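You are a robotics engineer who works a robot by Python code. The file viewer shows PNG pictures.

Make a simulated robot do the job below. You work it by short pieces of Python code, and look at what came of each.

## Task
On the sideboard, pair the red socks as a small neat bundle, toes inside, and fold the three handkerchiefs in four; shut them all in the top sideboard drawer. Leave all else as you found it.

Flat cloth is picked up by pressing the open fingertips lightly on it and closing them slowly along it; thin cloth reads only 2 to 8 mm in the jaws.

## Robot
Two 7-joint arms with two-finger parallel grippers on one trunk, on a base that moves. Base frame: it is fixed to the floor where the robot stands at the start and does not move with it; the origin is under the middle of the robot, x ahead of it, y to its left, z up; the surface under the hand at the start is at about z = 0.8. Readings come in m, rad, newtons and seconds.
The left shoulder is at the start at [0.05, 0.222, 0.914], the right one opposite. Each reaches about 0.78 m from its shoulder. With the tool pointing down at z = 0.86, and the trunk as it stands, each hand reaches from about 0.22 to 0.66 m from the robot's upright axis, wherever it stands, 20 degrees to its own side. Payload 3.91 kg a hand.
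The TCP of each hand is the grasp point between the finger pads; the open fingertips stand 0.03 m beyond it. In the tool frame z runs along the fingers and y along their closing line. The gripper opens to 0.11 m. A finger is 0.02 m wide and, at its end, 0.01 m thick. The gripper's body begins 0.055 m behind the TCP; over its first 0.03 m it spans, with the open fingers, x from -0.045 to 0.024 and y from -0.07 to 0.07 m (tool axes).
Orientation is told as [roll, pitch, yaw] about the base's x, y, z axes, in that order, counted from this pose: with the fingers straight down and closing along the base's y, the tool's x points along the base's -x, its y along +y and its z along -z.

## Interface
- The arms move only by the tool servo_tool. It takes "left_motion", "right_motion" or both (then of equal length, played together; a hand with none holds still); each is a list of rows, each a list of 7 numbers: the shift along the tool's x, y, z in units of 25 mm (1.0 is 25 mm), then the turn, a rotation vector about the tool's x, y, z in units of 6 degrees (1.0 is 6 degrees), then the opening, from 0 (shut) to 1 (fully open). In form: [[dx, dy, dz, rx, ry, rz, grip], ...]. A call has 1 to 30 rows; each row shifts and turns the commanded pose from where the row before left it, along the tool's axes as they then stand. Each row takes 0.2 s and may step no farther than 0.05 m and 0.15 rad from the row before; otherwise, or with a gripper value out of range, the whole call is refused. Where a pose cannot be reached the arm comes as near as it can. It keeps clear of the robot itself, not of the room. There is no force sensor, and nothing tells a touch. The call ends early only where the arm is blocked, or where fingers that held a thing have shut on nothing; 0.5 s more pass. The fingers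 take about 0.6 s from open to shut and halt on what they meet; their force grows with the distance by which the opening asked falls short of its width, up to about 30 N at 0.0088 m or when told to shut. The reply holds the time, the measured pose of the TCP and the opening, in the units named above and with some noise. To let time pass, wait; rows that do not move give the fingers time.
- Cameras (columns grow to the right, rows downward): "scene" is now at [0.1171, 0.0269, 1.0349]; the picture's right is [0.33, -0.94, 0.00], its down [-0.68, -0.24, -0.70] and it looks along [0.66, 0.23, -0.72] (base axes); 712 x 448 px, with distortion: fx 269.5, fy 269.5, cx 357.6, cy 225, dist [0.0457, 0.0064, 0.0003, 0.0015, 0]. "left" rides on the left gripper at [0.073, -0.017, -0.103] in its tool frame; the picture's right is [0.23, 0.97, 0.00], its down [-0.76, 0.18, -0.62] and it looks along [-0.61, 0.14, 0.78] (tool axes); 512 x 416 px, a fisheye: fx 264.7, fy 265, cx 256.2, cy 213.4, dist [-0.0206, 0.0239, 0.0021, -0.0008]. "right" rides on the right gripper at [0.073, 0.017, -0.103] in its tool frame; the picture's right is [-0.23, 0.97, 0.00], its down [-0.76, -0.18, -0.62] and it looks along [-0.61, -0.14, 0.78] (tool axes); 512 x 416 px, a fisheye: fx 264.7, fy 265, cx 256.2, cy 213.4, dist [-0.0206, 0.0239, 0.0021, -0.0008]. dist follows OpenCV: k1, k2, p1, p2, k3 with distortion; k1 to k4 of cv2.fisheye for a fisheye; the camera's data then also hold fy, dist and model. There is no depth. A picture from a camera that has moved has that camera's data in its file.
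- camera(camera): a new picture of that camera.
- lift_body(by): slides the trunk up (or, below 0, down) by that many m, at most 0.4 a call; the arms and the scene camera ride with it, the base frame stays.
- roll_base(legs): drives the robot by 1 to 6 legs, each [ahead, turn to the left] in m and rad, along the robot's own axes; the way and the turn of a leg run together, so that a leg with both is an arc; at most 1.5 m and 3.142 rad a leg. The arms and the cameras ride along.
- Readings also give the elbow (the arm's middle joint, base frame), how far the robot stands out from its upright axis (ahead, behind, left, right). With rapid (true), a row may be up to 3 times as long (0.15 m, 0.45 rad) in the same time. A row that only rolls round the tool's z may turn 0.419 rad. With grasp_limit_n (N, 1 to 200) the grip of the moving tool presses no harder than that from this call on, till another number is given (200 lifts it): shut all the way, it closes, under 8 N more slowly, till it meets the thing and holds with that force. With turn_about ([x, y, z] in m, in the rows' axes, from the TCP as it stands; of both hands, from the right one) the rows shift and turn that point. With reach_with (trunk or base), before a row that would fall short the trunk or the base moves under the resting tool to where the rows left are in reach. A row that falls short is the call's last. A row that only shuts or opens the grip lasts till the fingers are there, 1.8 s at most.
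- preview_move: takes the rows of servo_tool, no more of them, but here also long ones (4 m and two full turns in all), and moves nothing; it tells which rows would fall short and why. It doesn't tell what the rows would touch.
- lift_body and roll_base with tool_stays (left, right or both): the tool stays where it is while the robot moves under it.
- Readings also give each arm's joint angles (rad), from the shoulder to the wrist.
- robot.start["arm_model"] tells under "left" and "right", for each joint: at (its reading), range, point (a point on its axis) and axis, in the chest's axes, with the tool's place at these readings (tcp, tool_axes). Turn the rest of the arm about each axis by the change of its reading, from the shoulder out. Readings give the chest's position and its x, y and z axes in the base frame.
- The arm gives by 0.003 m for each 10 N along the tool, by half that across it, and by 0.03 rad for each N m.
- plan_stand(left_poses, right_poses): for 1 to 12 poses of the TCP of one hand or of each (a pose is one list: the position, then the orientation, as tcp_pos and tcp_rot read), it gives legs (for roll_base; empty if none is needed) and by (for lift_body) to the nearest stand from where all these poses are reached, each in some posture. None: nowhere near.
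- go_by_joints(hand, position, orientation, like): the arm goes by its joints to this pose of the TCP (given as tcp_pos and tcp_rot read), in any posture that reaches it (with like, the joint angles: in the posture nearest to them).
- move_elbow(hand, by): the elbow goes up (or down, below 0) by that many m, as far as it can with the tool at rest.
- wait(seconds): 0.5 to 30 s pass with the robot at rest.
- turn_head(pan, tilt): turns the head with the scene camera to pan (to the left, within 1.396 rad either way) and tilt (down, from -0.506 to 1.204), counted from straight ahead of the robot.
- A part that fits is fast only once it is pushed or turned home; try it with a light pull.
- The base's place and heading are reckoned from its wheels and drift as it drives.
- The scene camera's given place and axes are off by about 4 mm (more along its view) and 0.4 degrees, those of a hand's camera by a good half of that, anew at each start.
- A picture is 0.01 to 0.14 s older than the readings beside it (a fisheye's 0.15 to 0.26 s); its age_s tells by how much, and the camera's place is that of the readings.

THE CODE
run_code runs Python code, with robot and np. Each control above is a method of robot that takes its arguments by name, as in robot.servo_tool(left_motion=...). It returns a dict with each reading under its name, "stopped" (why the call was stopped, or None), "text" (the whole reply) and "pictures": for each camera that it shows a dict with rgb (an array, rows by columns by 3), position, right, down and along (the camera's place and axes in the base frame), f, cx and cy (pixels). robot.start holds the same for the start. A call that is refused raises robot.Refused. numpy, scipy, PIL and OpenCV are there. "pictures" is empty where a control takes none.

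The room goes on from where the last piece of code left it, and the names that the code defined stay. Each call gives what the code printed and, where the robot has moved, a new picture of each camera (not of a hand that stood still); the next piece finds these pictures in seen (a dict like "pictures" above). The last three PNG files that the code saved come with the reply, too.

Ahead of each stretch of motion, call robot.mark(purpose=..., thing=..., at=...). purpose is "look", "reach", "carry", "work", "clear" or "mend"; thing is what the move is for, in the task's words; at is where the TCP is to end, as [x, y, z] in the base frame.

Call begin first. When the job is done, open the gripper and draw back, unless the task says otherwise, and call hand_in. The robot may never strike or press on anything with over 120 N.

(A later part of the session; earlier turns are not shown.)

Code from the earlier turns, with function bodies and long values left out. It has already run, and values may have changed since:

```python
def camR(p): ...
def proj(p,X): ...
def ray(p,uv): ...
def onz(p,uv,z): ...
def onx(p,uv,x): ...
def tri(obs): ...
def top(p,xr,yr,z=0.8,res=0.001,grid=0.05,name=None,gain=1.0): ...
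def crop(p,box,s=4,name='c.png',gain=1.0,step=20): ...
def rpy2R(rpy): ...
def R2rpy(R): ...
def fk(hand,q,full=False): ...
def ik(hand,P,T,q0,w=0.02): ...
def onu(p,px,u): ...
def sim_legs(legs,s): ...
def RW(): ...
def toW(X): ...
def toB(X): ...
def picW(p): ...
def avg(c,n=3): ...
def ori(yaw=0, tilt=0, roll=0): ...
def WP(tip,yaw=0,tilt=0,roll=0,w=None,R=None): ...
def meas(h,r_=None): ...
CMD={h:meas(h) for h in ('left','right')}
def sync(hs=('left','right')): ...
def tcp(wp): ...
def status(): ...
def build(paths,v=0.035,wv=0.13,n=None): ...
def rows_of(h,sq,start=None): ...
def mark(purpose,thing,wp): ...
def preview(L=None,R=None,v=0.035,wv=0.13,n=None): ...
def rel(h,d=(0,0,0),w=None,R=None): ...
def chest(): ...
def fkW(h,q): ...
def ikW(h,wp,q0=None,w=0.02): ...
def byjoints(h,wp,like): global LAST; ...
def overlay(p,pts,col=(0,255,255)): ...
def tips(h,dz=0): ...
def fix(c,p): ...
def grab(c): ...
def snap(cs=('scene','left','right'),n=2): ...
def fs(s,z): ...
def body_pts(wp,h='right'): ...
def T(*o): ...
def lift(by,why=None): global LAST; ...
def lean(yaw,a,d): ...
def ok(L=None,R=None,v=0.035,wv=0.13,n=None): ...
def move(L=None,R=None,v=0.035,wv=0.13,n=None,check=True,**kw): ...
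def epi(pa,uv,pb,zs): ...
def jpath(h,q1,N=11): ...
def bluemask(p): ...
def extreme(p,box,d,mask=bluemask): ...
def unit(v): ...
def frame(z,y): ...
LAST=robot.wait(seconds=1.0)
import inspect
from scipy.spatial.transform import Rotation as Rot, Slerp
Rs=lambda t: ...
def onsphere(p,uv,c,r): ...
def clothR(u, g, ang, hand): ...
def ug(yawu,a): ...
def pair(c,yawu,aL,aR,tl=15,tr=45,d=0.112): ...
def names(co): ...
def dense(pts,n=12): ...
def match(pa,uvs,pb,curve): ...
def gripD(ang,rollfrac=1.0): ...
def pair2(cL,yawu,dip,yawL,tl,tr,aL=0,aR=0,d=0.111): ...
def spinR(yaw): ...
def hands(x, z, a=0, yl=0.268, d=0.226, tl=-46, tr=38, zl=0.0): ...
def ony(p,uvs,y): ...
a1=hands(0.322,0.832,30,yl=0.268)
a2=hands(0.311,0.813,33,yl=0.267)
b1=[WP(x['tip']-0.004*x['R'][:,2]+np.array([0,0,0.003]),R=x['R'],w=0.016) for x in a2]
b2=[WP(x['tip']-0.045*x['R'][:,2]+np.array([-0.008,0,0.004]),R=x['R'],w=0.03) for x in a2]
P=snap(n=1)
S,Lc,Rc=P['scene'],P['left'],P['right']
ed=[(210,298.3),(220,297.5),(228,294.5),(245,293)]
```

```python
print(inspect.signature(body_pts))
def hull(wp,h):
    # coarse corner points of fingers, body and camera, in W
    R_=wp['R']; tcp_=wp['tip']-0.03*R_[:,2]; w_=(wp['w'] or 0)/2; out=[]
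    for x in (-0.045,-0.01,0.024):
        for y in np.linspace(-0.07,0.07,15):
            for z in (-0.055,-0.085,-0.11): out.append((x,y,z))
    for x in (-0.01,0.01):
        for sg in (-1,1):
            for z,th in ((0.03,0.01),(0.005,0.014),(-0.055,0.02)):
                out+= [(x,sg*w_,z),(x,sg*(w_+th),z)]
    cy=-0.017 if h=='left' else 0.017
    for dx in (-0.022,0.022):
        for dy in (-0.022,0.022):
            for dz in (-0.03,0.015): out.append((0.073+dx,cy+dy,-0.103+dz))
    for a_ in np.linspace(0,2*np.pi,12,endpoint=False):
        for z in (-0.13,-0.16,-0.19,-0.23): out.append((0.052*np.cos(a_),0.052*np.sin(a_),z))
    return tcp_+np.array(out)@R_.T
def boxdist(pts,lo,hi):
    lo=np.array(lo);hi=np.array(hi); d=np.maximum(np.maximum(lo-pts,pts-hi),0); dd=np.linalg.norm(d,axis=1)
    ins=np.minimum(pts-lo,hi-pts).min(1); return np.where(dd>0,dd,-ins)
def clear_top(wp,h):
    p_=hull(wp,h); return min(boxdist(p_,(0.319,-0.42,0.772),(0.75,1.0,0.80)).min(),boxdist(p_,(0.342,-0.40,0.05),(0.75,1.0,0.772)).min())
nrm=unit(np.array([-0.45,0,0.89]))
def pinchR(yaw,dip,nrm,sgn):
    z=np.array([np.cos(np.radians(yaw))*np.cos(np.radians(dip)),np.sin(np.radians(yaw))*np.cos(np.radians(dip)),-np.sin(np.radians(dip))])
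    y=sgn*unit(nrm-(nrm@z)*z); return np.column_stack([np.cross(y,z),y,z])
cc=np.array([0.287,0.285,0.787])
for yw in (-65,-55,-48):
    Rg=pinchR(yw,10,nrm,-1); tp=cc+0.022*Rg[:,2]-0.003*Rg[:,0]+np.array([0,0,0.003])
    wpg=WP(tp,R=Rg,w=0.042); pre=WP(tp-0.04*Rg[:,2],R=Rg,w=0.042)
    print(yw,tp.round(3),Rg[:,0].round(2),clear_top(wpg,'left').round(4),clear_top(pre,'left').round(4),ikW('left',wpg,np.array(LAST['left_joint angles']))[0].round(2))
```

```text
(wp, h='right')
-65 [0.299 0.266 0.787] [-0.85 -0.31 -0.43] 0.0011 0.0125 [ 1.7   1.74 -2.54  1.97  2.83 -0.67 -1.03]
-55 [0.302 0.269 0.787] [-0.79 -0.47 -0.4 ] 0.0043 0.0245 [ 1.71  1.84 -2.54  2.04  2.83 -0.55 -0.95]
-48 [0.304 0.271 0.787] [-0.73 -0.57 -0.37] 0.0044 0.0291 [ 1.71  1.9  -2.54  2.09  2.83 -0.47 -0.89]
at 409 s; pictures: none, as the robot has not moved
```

```python
for yw,dp in ((-55,10),(-55,18),(-55,25),(-48,20),(-42,20)):
    Rg=pinchR(yw,dp,nrm,-1); tp=cc+0.022*Rg[:,2]-0.003*Rg[:,0]+np.array([0,0,0.003])
    wpg=WP(tp,R=Rg,w=0.042); pre=WP(tp-0.045*Rg[:,2],R=Rg,w=0.042)
    q1=ikW('left',pre,np.array(LAST['left_joint angles']))[0]; q2=ikW('left',wpg,q1)[0]
    print(yw,dp,tp.round(3),clear_top(wpg,'left').round(4),q1.round(2),q2.round(2),'ang to normal',np.degrees(np.arccos(abs(Rg[:,1]@nrm))).round(0))
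Rg=pinchR(-52,18,nrm,-1); tp=cc+0.022*Rg[:,2]-0.003*Rg[:,0]+np.array([0,0,0.004])
wpg=WP(tp,R=Rg,w=0.042); pre=WP(tp-0.045*Rg[:,2],R=Rg,w=0.042)
print(ok(L=[pre,wpg,WP((0.33,0.26,0.88),R=Slerp([0,1],Rot.from_matrix([Rg,ori(-90,30)]))([0.4]).as_matrix()[0],w=0),WP((0.40,0.22,1.04),-90,30,w=0)]))
```

```text
-55 10 [0.302 0.269 0.787] 0.0043 [ 1.73  1.97 -2.54  1.96  2.83 -0.73 -1.02] [ 1.71  1.84 -2.54  2.04  2.83 -0.55 -0.95] ang to normal 24.0
-55 18 [0.301 0.269 0.784] 0.0055 [ 1.7   1.91 -2.54  1.97  2.83 -0.65 -1.03] [ 1.68  1.77 -2.54  2.05  2.83 -0.46 -0.96] ang to normal 31.0
-55 25 [0.301 0.27  0.782] 0.0067 [ 1.68  1.87 -2.54  1.99  2.83 -0.57 -1.06] [ 1.65  1.71 -2.54  2.05  2.83 -0.38 -0.98] ang to normal 38.0
-48 20 [0.303 0.271 0.784] 0.0065 [ 1.68  1.98 -2.54  2.04  2.83 -0.53 -0.99] [ 1.67  1.81 -2.54  2.1   2.83 -0.34 -0.9 ] ang to normal 36.0
-42 20 [0.305 0.273 0.784] 0.0075 [ 1.67  2.04 -2.54  2.1   2.83 -0.45 -0.94] [ 1.66  1.85 -2.54  2.15  2.83 -0.26 -0.83] ang to normal 38.0
PREVIEW left hand would fall short: row 6, 7, 8, 9, 10, 11, 12 (row 6: joint 3, 5 at its end (1 is at the shoulder); short by 0.006 m and 0.105 rad; another posture of the arm reaches the last pose; with reach_with the robot looks for a place from which the rows are in reach)
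False
at 409 s; pictures: scene
```

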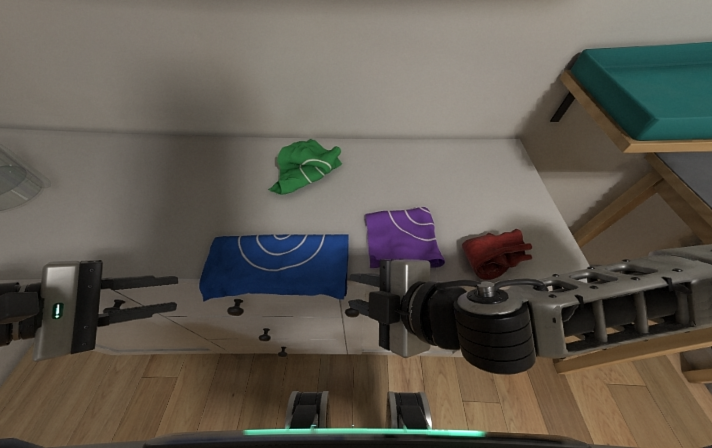

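```python
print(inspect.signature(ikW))
qL=np.array(LAST['left_joint angles'])
for dz in (0,0.08,0.15):
  for yw in (-75,-65,-55):
    for dp in (15,28):
      for nt in (10,25):
        n_=np.array([-np.sin(np.radians(nt)),0,np.cos(np.radians(nt))])
        Rg=pinchR(yw,dp,n_,-1); tp=cc+0.022*Rg[:,2]-0.003*Rg[:,0]; tp[2]=0.788
        wpg=WP(tp,R=Rg,w=0.042)
        q2,e1,e2=ikW('left',WP(tp+np.array([0,0,dz]),R=Rg),qL)
        if e2<0.004: print(dz,yw,dp,nt,'clear',clear_top(wpg,'left').round(4),q2.round(2),np.degrees(np.arccos(abs(Rg[:,1]@nrm))).round(0))
print('flipped')
Rg=pinchR(-55,12,nrm,-1); tp=cc+0.022*Rg[:,2]-0.003*Rg[:,0]+np.array([0,0,0.003])
qf=np.array([0.6,1.4,-1.2,2.0,0.6,0.6,1.5])
for wp_ in (WP(tp-0.045*Rg[:,2],R=Rg),WP(tp,R=Rg),WP((0.33,0.26,0.88),R=Slerp([0,1],Rot.from_matrix([Rg,ori(-90,30)]))([0.4]).as_matrix()[0]),WP((0.40,0.22,1.04),-90,30)):
    qf,e1,e2=ikW('left',wp_,qf); print(qf.round(2),round(e1,4),round(e2,4))
```

```text
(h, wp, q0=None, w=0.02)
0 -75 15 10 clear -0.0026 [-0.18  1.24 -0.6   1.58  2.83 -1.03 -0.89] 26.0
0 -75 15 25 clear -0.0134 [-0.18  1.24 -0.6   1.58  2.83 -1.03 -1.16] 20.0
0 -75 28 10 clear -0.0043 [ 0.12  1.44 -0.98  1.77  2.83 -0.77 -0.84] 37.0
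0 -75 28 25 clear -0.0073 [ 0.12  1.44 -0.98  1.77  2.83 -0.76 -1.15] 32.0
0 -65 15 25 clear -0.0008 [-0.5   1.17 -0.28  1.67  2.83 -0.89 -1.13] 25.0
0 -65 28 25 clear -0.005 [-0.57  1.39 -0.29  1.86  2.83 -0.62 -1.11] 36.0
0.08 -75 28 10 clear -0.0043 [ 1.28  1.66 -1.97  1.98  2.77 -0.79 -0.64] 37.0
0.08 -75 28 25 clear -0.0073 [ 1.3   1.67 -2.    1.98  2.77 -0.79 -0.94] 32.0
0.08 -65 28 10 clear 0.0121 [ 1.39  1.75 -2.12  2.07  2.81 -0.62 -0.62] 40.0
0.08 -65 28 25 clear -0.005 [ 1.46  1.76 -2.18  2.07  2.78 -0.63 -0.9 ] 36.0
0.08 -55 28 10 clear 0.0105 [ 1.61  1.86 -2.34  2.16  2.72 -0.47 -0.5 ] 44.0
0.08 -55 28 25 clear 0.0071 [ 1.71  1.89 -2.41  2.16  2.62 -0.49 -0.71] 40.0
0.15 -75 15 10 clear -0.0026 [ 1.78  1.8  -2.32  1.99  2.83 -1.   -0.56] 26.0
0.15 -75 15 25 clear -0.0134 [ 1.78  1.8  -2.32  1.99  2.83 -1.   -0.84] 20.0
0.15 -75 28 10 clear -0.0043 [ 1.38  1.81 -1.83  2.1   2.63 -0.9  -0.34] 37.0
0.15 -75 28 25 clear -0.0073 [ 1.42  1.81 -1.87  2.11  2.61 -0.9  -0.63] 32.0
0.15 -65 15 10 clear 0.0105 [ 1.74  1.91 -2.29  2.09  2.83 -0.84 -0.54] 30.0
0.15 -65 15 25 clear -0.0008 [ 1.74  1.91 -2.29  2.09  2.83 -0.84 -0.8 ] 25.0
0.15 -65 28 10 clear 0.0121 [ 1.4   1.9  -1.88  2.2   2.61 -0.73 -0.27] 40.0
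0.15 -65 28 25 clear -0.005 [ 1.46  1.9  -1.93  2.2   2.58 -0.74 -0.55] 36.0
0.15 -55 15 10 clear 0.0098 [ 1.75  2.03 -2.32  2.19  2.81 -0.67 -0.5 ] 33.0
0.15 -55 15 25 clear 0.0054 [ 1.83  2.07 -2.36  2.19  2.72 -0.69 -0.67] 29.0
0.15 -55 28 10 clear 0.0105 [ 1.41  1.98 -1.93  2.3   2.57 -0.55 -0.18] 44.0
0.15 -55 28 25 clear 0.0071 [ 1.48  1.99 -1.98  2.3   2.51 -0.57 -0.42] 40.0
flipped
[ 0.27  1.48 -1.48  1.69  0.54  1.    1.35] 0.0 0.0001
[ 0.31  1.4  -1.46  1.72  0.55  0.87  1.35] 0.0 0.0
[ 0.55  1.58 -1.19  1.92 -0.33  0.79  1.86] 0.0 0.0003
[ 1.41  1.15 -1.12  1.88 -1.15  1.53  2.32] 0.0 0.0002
at 409 s; pictures: none, as the robot has not moved
```

```python
crop(S,(310,255,370,315),14,'c1.png',2.2,10)
crop(Rc,(230,80,310,160),11,'c2.png',2.0,10)
ct=T((S,(344,297)),(Rc,(287.5,118))); cb=T((S,(343,297)),(Rc,(280,96)))
qR=np.array(LAST['right_joint angles'])
ccR=np.array([0.289,0.03,0.792])
for yw,dp in ((55,12),(55,22),(65,15),(62,25)):
    n_=unit(np.array([-0.25,0,0.97]))
    Rg=pinchR(yw,dp,n_,1); tp=ccR+0.022*Rg[:,2]-0.003*Rg[:,0]; tp[2]=0.793
    wpg=WP(tp,R=Rg,w=0.046); pre=WP(tp-0.04*Rg[:,2],R=Rg,w=0.046)
    q1,e1,e2=ikW('right',pre,qR); q2=ikW('right',wpg,q1)[0]
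    print(yw,dp,tp.round(3),Rg[:,0].round(2),clear_top(wpg,'right').round(4),q1.round(2),q2.round(2),round(e2,4),(tp+Rg@np.array([0.073,0.017,-0.133])).round(3), ok(R=[pre,wpg]))
```

```text
[0.2882 0.0309 0.7971] [0.0011 0.0011]
[0.2987 0.0337 0.7778] [0.0019 0.0019]
55 12 [0.304 0.046 0.793] [-0.83  0.52 -0.21] 0.0055 [-0.34  0.63 -0.77  2.09  0.62 -0.05  0.9 ] [-0.25  0.5  -0.8   2.    0.6  -0.11  0.89] 0.0002 [ 0.168 -0.017  0.821] True
55 22 [0.303 0.045 0.793] [-0.85  0.49 -0.22] 0.0077 [-0.35  0.59 -0.72  2.23  0.29 -0.39  1.21] [-0.25  0.48 -0.78  2.11  0.28 -0.41  1.19] 0.0003 [ 0.171 -0.013  0.842] True
65 15 [0.301 0.048 0.793] [-0.91  0.35 -0.23] 0.0061 [-0.02  0.82 -1.02  2.09  0.7  -0.06  1.  ] [ 0.02  0.67 -1.03  2.    0.68 -0.12  0.99] 0.0003 [ 0.178 -0.037  0.826] True
62 25 [0.301 0.047 0.793] [-0.9   0.36 -0.23] 0.0081 [-0.09  0.75 -0.91  2.24  0.34 -0.42  1.33] [-0.02  0.62 -0.96  2.12  0.33 -0.45  1.31] 0.0003 [ 0.178 -0.026  0.847] True
at 409 s; pictures: scene, c1.png, c2.png
```

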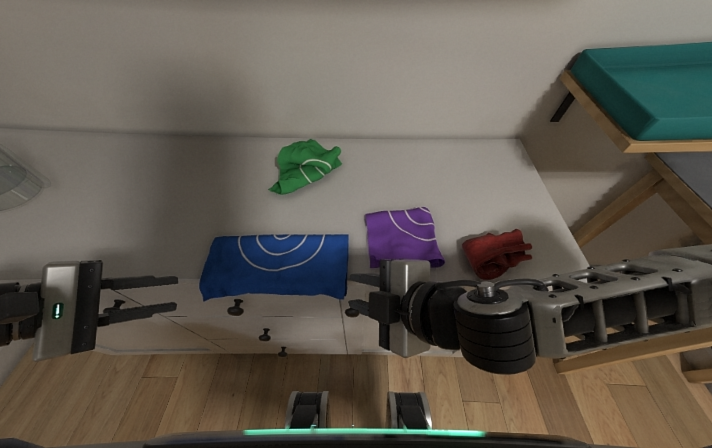

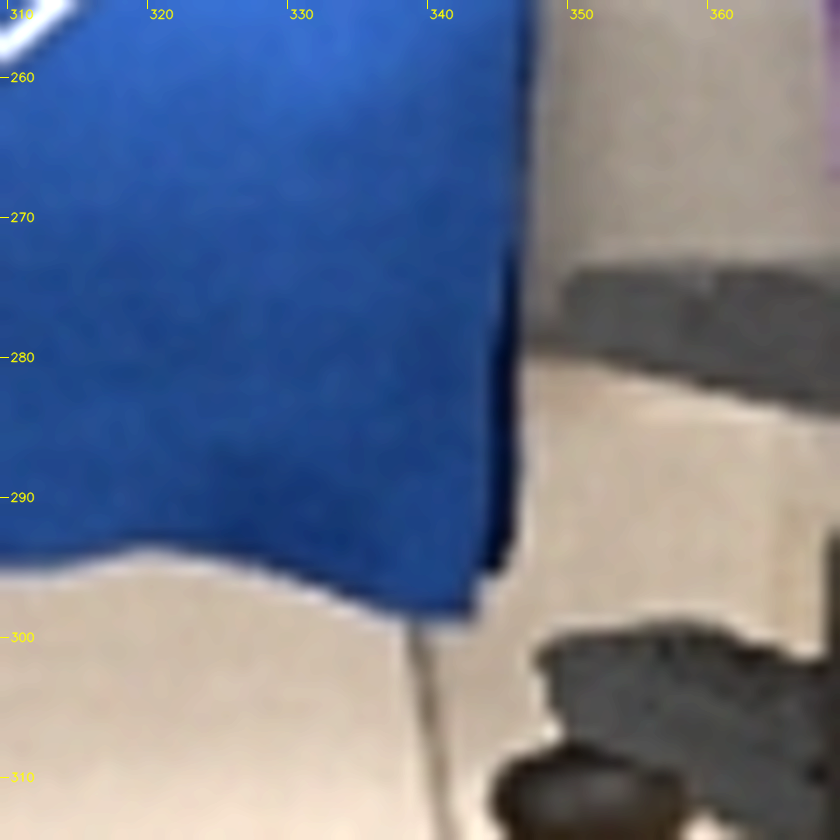

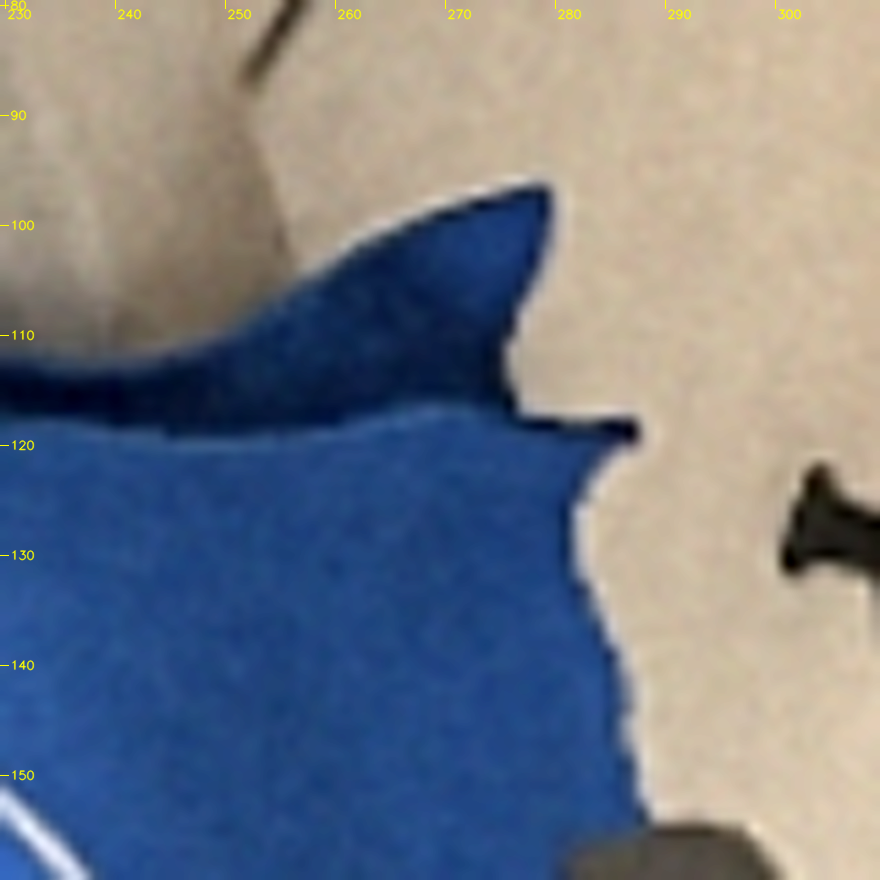

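```python
def pathclear(h,wps,f=None,n=8):
    f=f or clear_top; cur=CMD[h]; out=[]
    for w_ in wps:
        s2=Slerp([0,1],Rot.from_matrix([cur['R'],w_['R']])); m=1
        wb=w_['w'] if w_['w'] is not None else cur['w']
        for t_ in np.linspace(0,1,n+1)[1:]:
            m=min(m,f(WP(cur['tip']+t_*(w_['tip']-cur['tip']),R=s2([t_]).as_matrix()[0],w=max(wb,cur['w'])),h))
        out.append(round(float(m),4)); cur=dict(w_,w=wb)
    return out
n_=unit(np.array([-0.3,0,0.95])); Rg=pinchR(62,20,n_,1)
tp=np.array([0.289,0.031,0.80])+0.021*Rg[:,2]-0.003*Rg[:,0]; tp[2]=0.792
pre=WP(tp-0.047*Rg[:,2],R=Rg,w=0.05); wpg=WP(tp,R=Rg,w=0.05)
print(tp,Rg[:,1],pathclear('right',[pre,wpg]))
for x in (np.array([0.286,0.032,0.796]),np.array([0.30,0.03,0.779])): print((Rg.T@(x-tp)).round(4))
if min(pathclear('right',[pre,wpg]))>0.003:
    mark('reach','blue handkerchief',wpg)
    move(R=[pre],v=0.025,wv=0.13)
    P=snap(('scene','right'),n=1); S,Rc=P['scene'],P['right']
    crop(Rc,(160,60,360,240),5,'c2.png',2.0,10); crop(S,(300,250,400,330),9,'c1.png',2.2,10)
```

```text
[0.30093594 0.04735095 0.792     ] [-0.11102963  0.42864395  0.89662522] [0.0124, 0.0064]
[ 0.0067 -0.0013 -0.0207]
[-0.0017 -0.019  -0.0104]
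left tip [0.2777 0.2993 0.84  ] err(mm) [-0.3 -0.1 -1.2] rot err [ 0.  -0.   0.5] w 0.0299 q [ 1.15  1.79 -1.96  2.07  2.75 -0.55  0.42] elb [-0.01  0.52  1.17]
right tip [0.2807 0.0095 0.8084] err(mm) [0.5 1.2 0.3] rot err [ 0.2  0.3 -0.3] w 0.049 q [-0.04  0.83 -1.01  2.19  0.08 -0.23  1.58] elb [ 0.06 -0.43  0.94]
chest [-0.     0.     1.154] t 412.2 stopped None
at 412 s; pictures: scene, right, c2.png, c1.png
```

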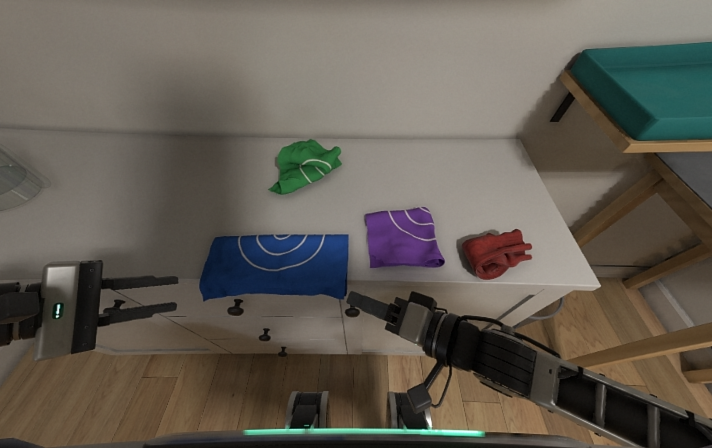

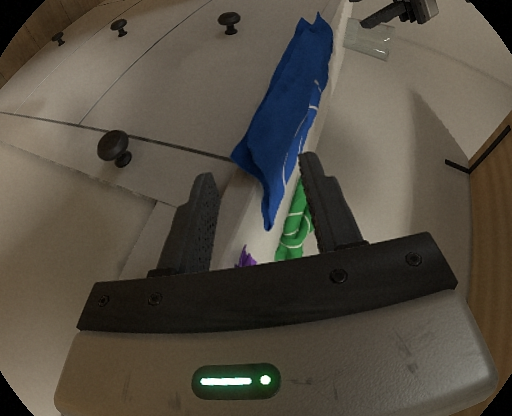

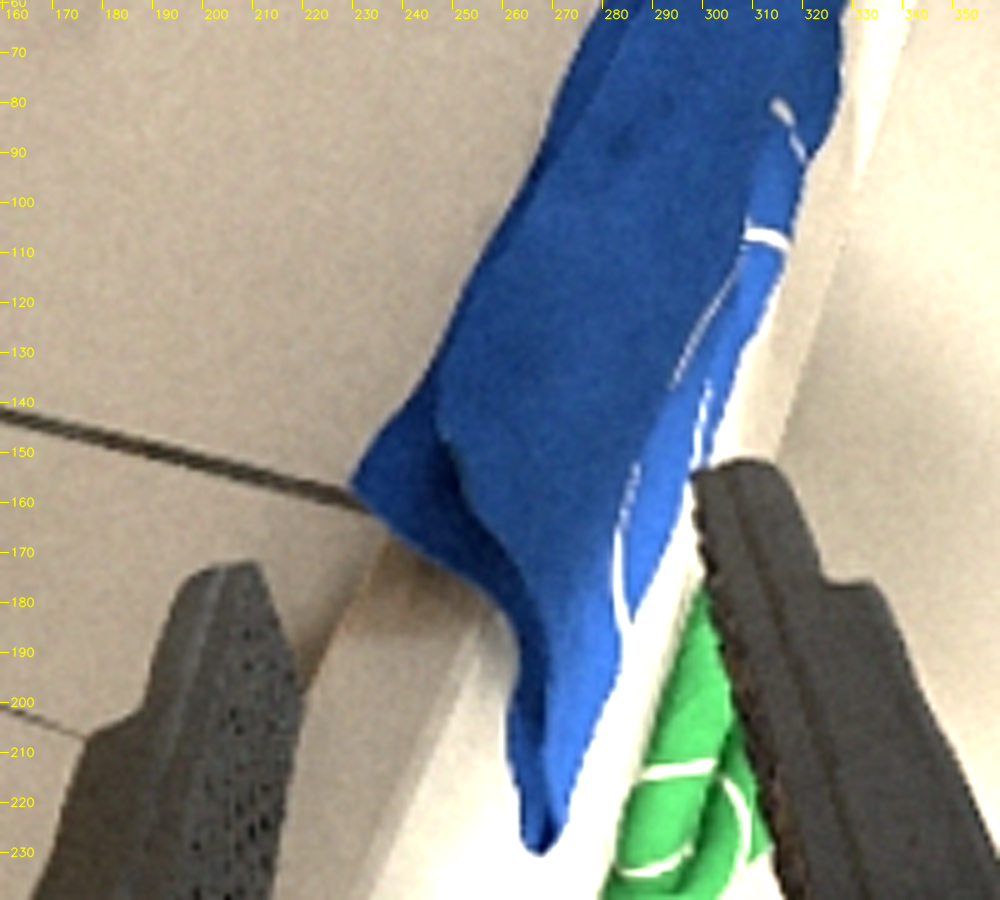

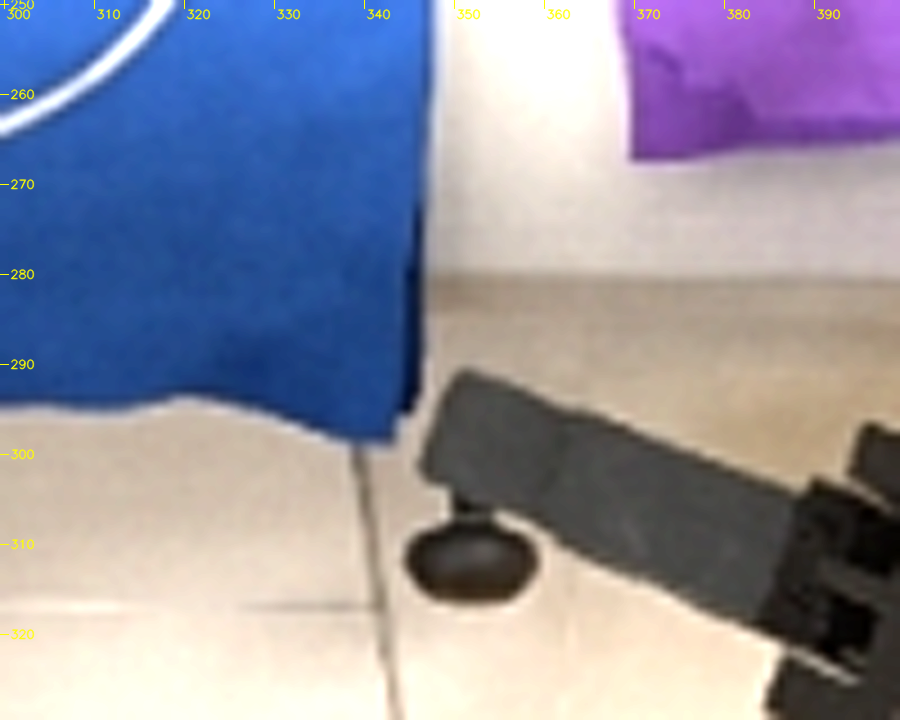

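```python
ct=T((S,(343,298.5)),(Rc,(249,149))); cb=T((S,(345.5,295)),(Rc,(230,157)))
for x in (ct,cb): print((Rg.T@(x-tp)).round(4))
tp2=tp+np.array([0.0,0.002,-0.001]); wpg=WP(tp2,R=Rg,w=0.05); print(pathclear('right',[wpg]))
move(R=[wpg],v=0.018,quiet=True)
move(R=[WP(tp2+np.array([0,0,0.002]),R=Rg,w=0.026),WP(tp2+np.array([0,0,0.005]),R=Rg,w=0.0)],n=[2,3],quiet=True) if False else None
move(R=[WP(tp2+np.array([0,0,0.004]),R=Rg,w=0.0)])
P=snap(('scene','right'),n=1); S,Rc=P['scene'],P['right']
crop(Rc,(160,60,360,240),5,'c2.png',2.0,10); crop(S,(300,250,400,330),9,'c1.png',2.2,10)
```

```text
[0.2875 0.0327 0.7941] [0.0001 0.0001]
[0.2993 0.03   0.7792] [0.0009 0.0009]
[ 0.0061 -0.0029 -0.0188]
[-0.0011 -0.0187 -0.0107]
[0.0064]
left tip [0.2777 0.2993 0.8399] err(mm) [-0.3 -0.1 -1.3] rot err [ 0.  -0.   0.5] w 0.0299 q [ 1.15  1.77 -1.98  2.05  2.78 -0.54  0.37] elb [-0.    0.52  1.17]
right tip [0.3013 0.0506 0.7957] err(mm) [0.4 1.3 0.7] rot err [ 0.   0.1 -0.2] w 0.0025 q [ 0.06  0.66 -1.08  2.05  0.08 -0.26  1.56] elb [ 0.08 -0.39  0.92]
chest [0.    0.    1.162] t 413.9 stopped None
at 414 s; pictures: scene, right, c2.png, c1.png
```

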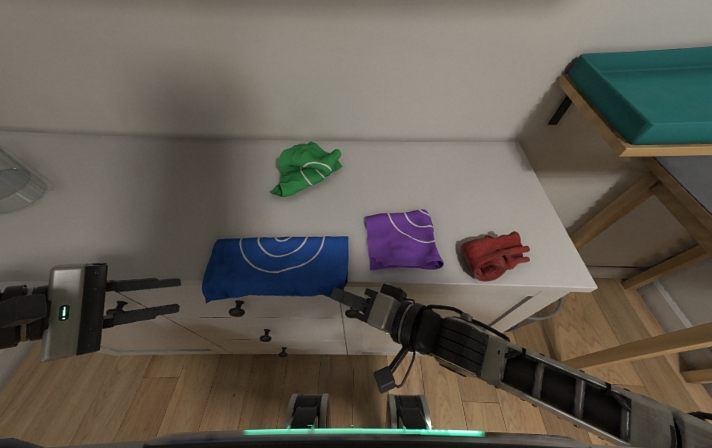

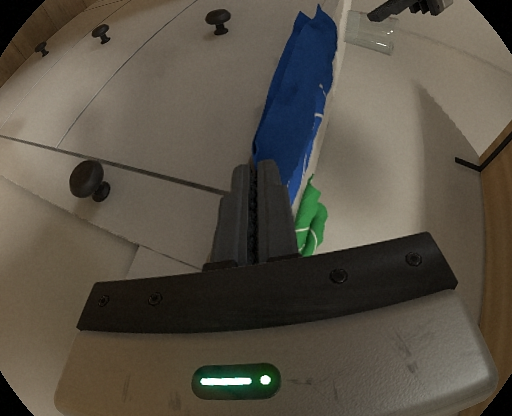

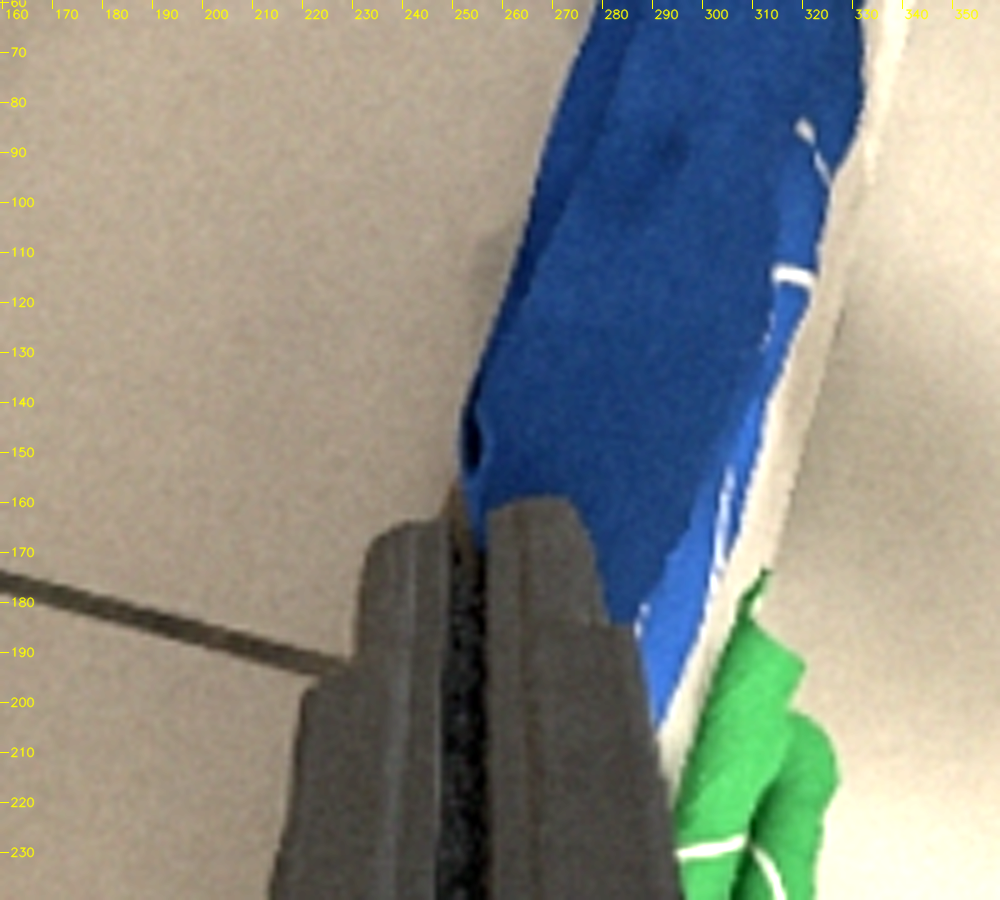

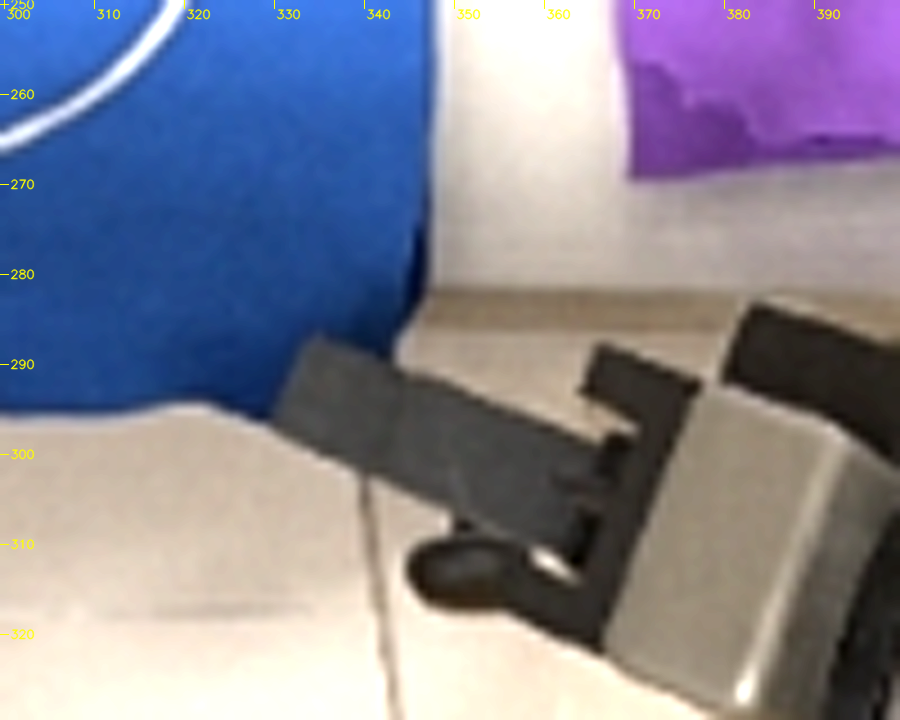

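```python
def sl_(Ra,Rb,t): return Slerp([0,1],Rot.from_matrix([Ra,Rb]))([t]).as_matrix()[0]
Rh=ori(90,10); Rp=Rot.from_euler('x',-np.radians(30)).as_matrix()@Rg
Rs_=[WP((0.315,0.062,0.85),R=Rp,w=0),WP((0.36,0.10,0.96),R=sl_(Rp,Rh,0.45),w=0),WP((0.39,0.09,1.04),R=sl_(Rp,Rh,0.8),w=0),WP((0.40,0.07,1.09),R=Rh,w=0)]
RL0=CMD['left']['R']; RLm=ori(0,0,-40); RL1=ori(-90,48)
Ls=[WP((0.29,0.32,0.89),R=sl_(RL0,RLm,0.45),w=0.04),WP((0.33,0.32,0.96),R=RLm,w=0.05),WP((0.38,0.30,1.03),R=sl_(RLm,RL1,0.55),w=0.05),WP((0.40,0.265,1.075),R=RL1,w=0.05)]
print(RLm[:,2].round(2),pathclear('left',Ls),pathclear('right',Rs_))
qL=np.array(LAST['left_joint angles']); qR=np.array(LAST['right_joint angles'])
for a,b in zip(Ls,Rs_):
    qL,e1,_=ikW('left',a,qL); qR,e2,_=ikW('right',b,qR); print(qL.round(2),qR.round(2),round(e1,4),round(e2,4))
if ok(L=Ls,R=Rs_):
    mark('work','blue handkerchief',Rs_[-1])
    move(L=Ls,R=Rs_,v=0.028,wv=0.14)
    robot.wait(seconds=0.8)
    P=snap(n=1); S,Lc,Rc=P['scene'],P['left'],P['right']
    crop(S,(130,60,400,300),4,'c1.png',1.8,20); crop(Lc,(130,0,400,260),4,'c2.png',1.8,20)
```

```text
[ 0.   -0.64 -0.77] [0.0561, 0.0789, 0.1454, 0.216] [0.0052, 0.0544, 0.1633, 0.2428]
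[ 1.23  1.77 -1.75  1.98  2.46 -0.92  0.31] [ 0.38  0.42 -1.17  2.29  0.19 -1.3   1.43] 0.0 0.0
[ 1.42  1.6  -1.54  1.9   2.23 -1.31  0.15] [ 0.92  0.17 -1.01  2.03  0.94 -1.65  0.77] 0.0 0.0
[ 1.5   1.45 -1.41  1.77  2.32 -1.41 -0.59] [ 1.26  0.04 -0.92  1.69  1.27 -1.9   0.21] 0.0 0.0
[ 1.52  1.33 -1.31  1.71  2.36 -1.45 -1.17] [ 1.5   0.03 -0.98  1.52  1.47 -1.98 -0.1 ] 0.0 0.0
left tip [0.3995 0.266  1.0747] err(mm) [-0.5  1.  -0.3] rot err [-0.2 -0.2  0.2] w 0.0509 q [ 1.51  1.34 -1.33  1.72  2.36 -1.43 -1.2 ] elb [0.13 0.51 1.17]
right tip [0.4014 0.0704 1.0904] err(mm) [1.4 0.4 0.4] rot err [-0.1  0.4 -0. ] w 0.0025 q [ 1.63  0.11 -1.19  1.52  1.64 -1.79 -0.11] elb [ 0.35 -0.23  1.2 ]
chest [-0.    -0.     1.171] t 419.1 stopped None
at 420 s; pictures: scene, right, left, c1.png, c2.png
```

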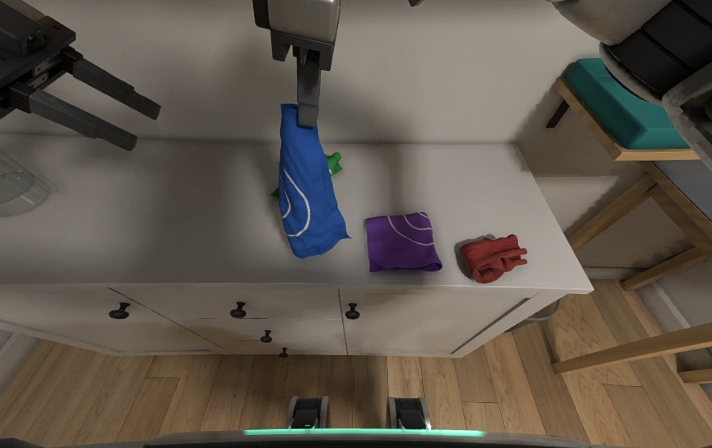

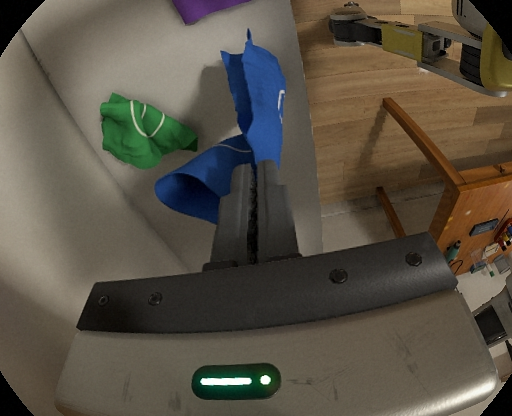

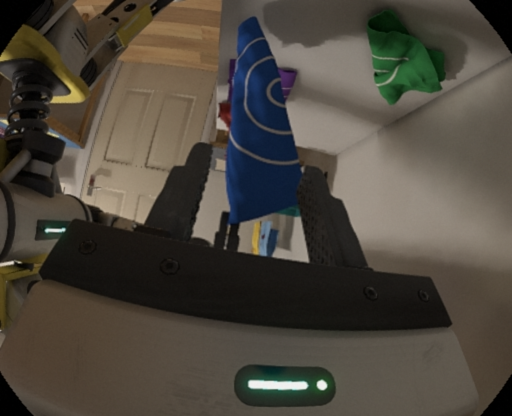

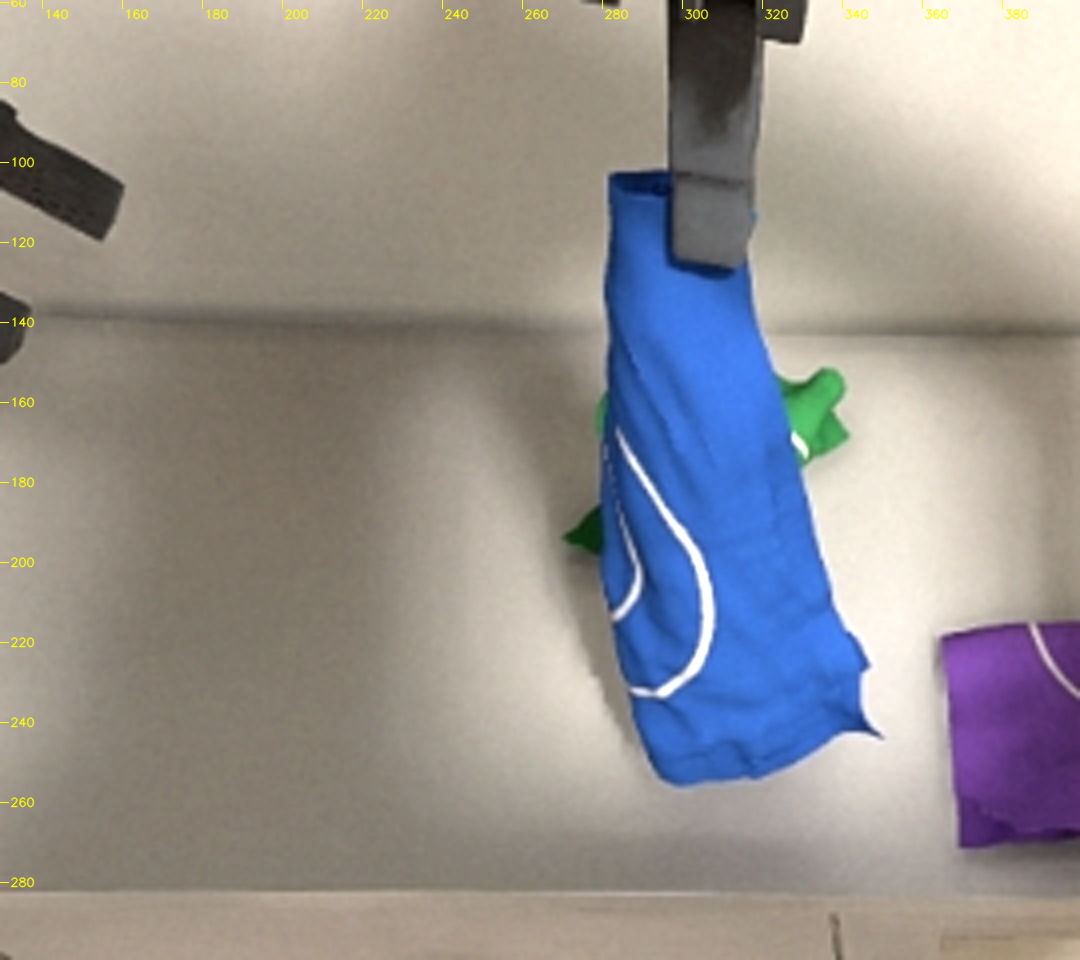

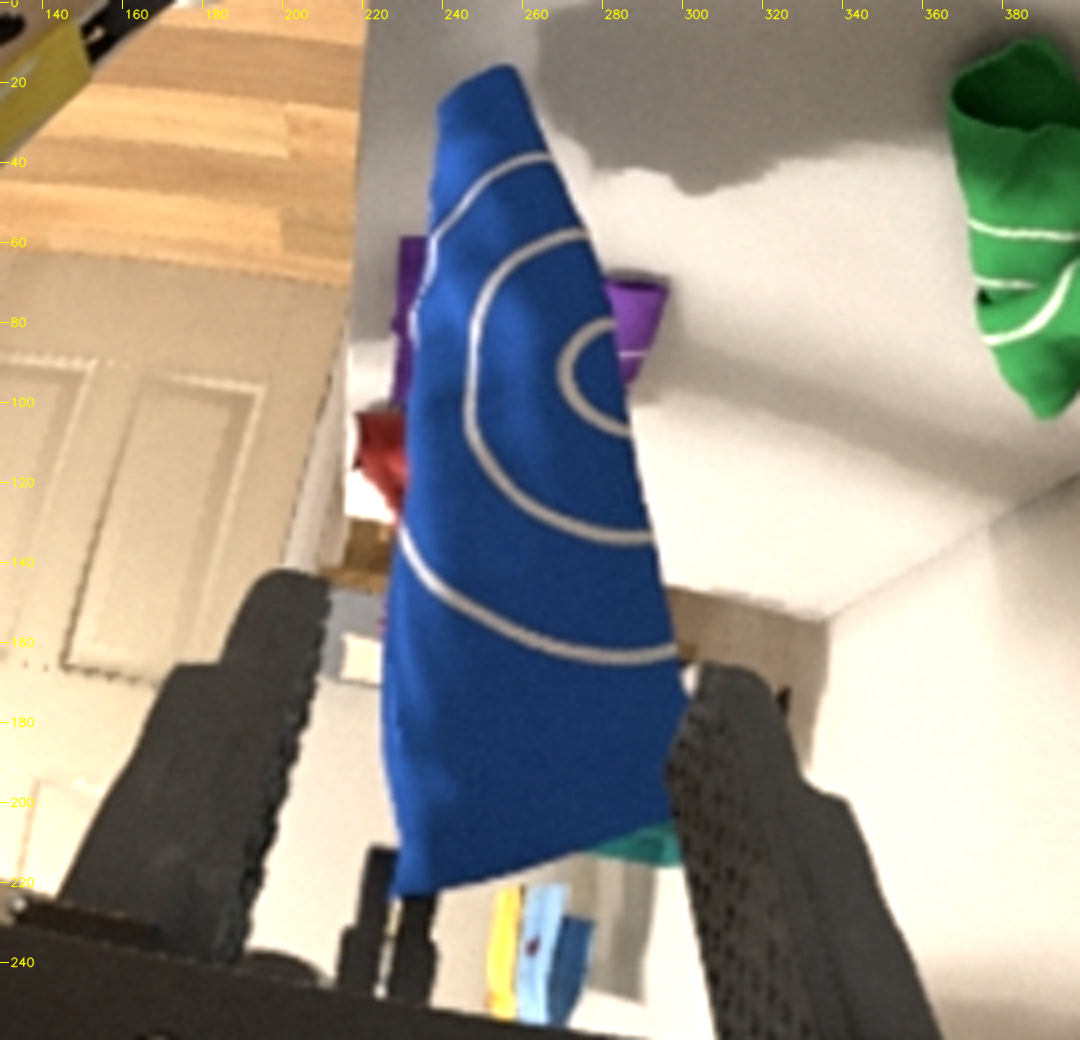

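```python
x=T((S,(282,103)),(Rc,(157,190))); print(x-meas('right')['tip'])
Rr=Rot.from_euler('x',np.radians(10)).as_matrix()@ori(160,0)
print(Rr[:,2])
Rs_=[WP((0.405,0.075,1.085),R=Rr,w=0)]
mark('work','blue handkerchief',Rs_[-1])
move(R=Rs_,L=[WP((0.41,0.255,1.075),-92,50,w=0.05)],v=0.028,wv=0.13)
robot.wait(seconds=1.0)
P=snap(n=1); S,Lc,Rc=P['scene'],P['left'],P['right']
crop(S,(150,60,370,280),4,'c1.png',1.8,20); crop(Lc,(170,80,350,260),5,'c2.png',1.8,10);crop(Rc,(120,80,340,280),4,'c3.png',1.8,20)
```

```text
[0.5031 0.1183 1.0414] [0.0122 0.0122]
[ 0.10175459  0.04789809 -0.04903806]
[ 0.          0.17364818 -0.98480775]
left tip [0.4099 0.2568 1.0748] err(mm) [-0.1  1.8 -0.2] rot err [-0.2 -0.1  0.2] w 0.0509 q [ 1.49  1.28 -1.33  1.66  2.39 -1.44 -1.23] elb [0.14 0.51 1.17]
right tip [0.4065 0.0751 1.0846] err(mm) [ 1.5  0.1 -0.4] rot err [-0.   0.3 -0.2] w 0.0025 q [ 1.63  0.1  -1.21  1.5   1.64 -1.77 -1.34] elb [ 0.35 -0.23  1.2 ]
chest [ 0.   -0.    1.17] t 423.1 stopped None
at 425 s; pictures: scene, right, left, c1.png, c2.png, c3.png
```

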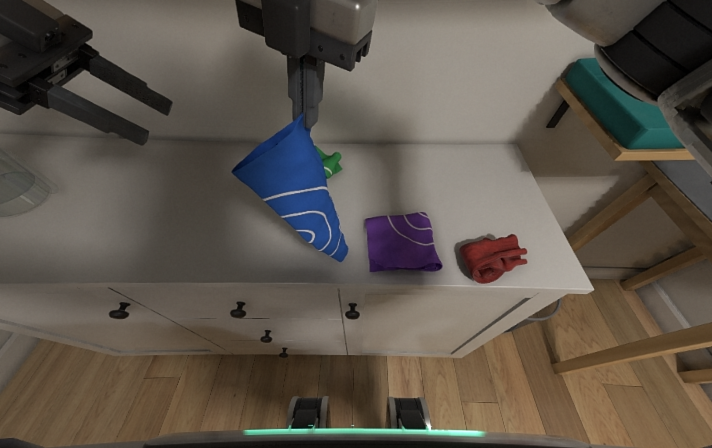

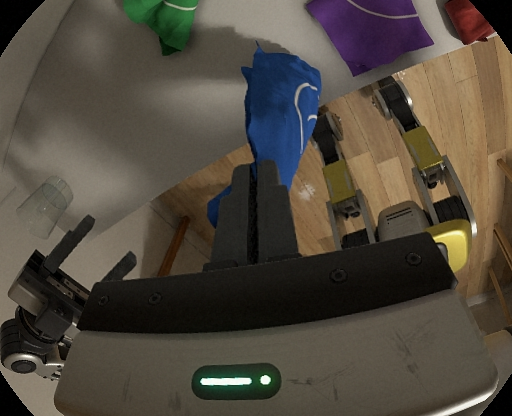

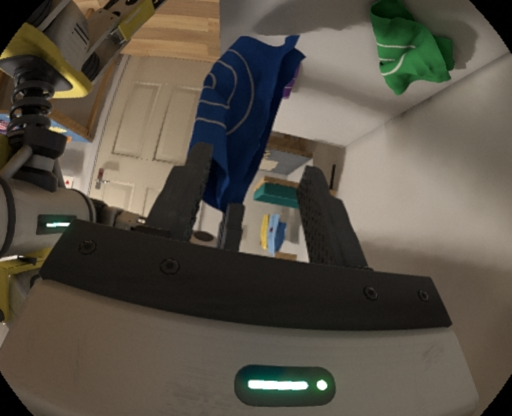

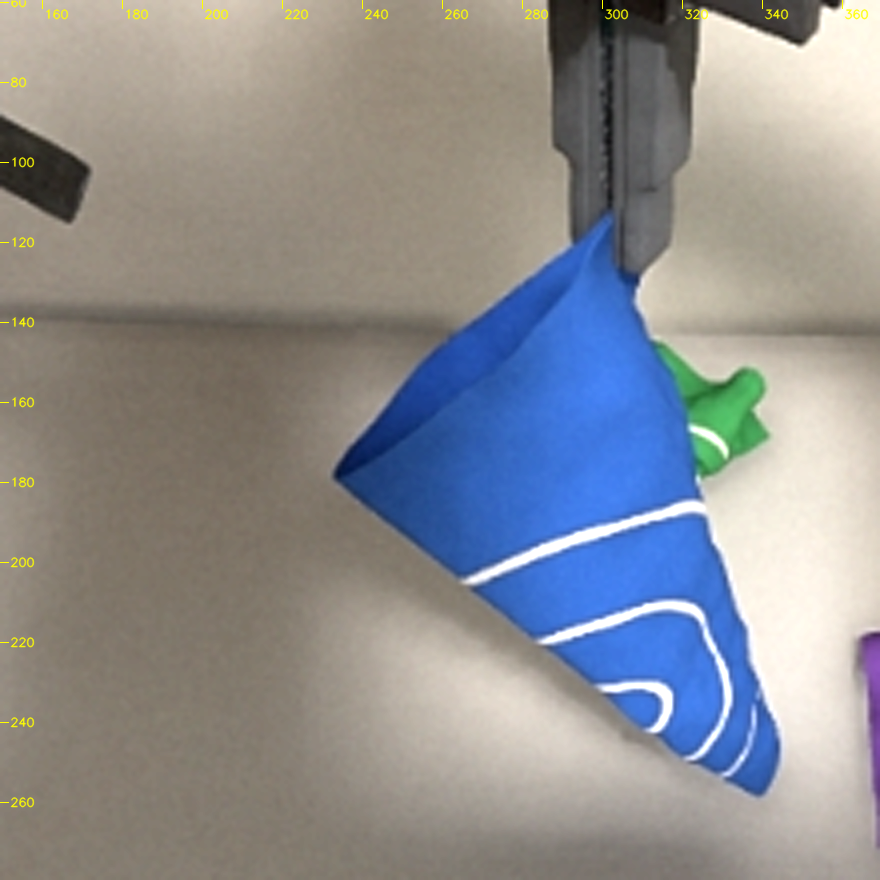

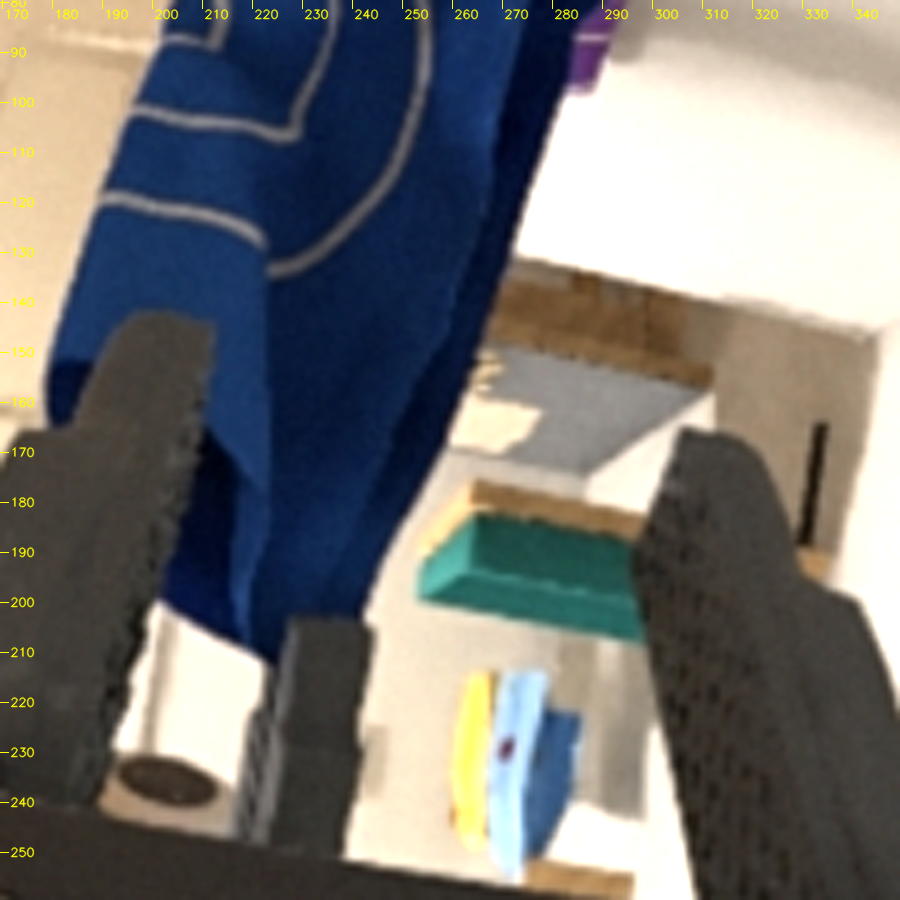

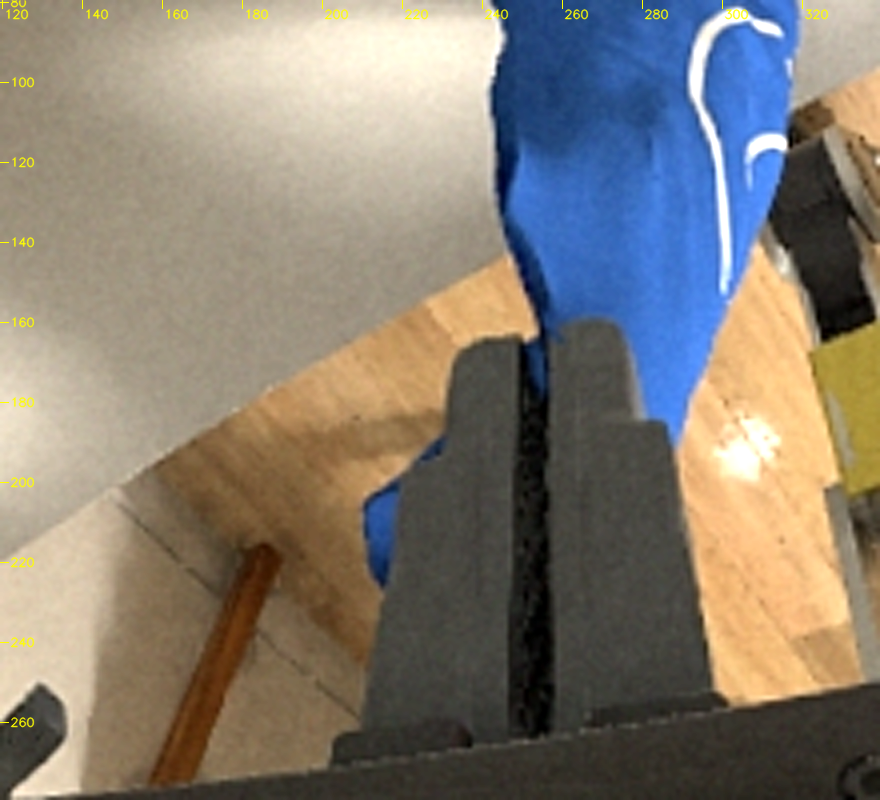

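```python
P=snap(n=1); S,Lc,Rc=P['scene'],P['left'],P['right']
crop(S,(210,100,330,230),7,'c1.png',1.8,10); crop(Lc,(160,80,300,230),6,'c2.png',2.2,10)
print(meas('right')['tip'])
for nme,a_,b_ in [('end',(233,178),(179,152)),('ring3',(265,205),(190,119)),('ring2',(284,220),(196,101))]:
    print(nme,end=' '); T((S,a_),(Lc,b_))
```

```text
[0.40649335 0.07514035 1.08455532]
end [0.3418 0.1544 1.0514] [0.0001 0.0001]
ring3 [0.3391 0.1289 1.0065] [0.0004 0.0004]
ring2 [0.3371 0.1108 0.976 ] [0.0002 0.0002]
at 425 s; pictures: c1.png, c2.png
```

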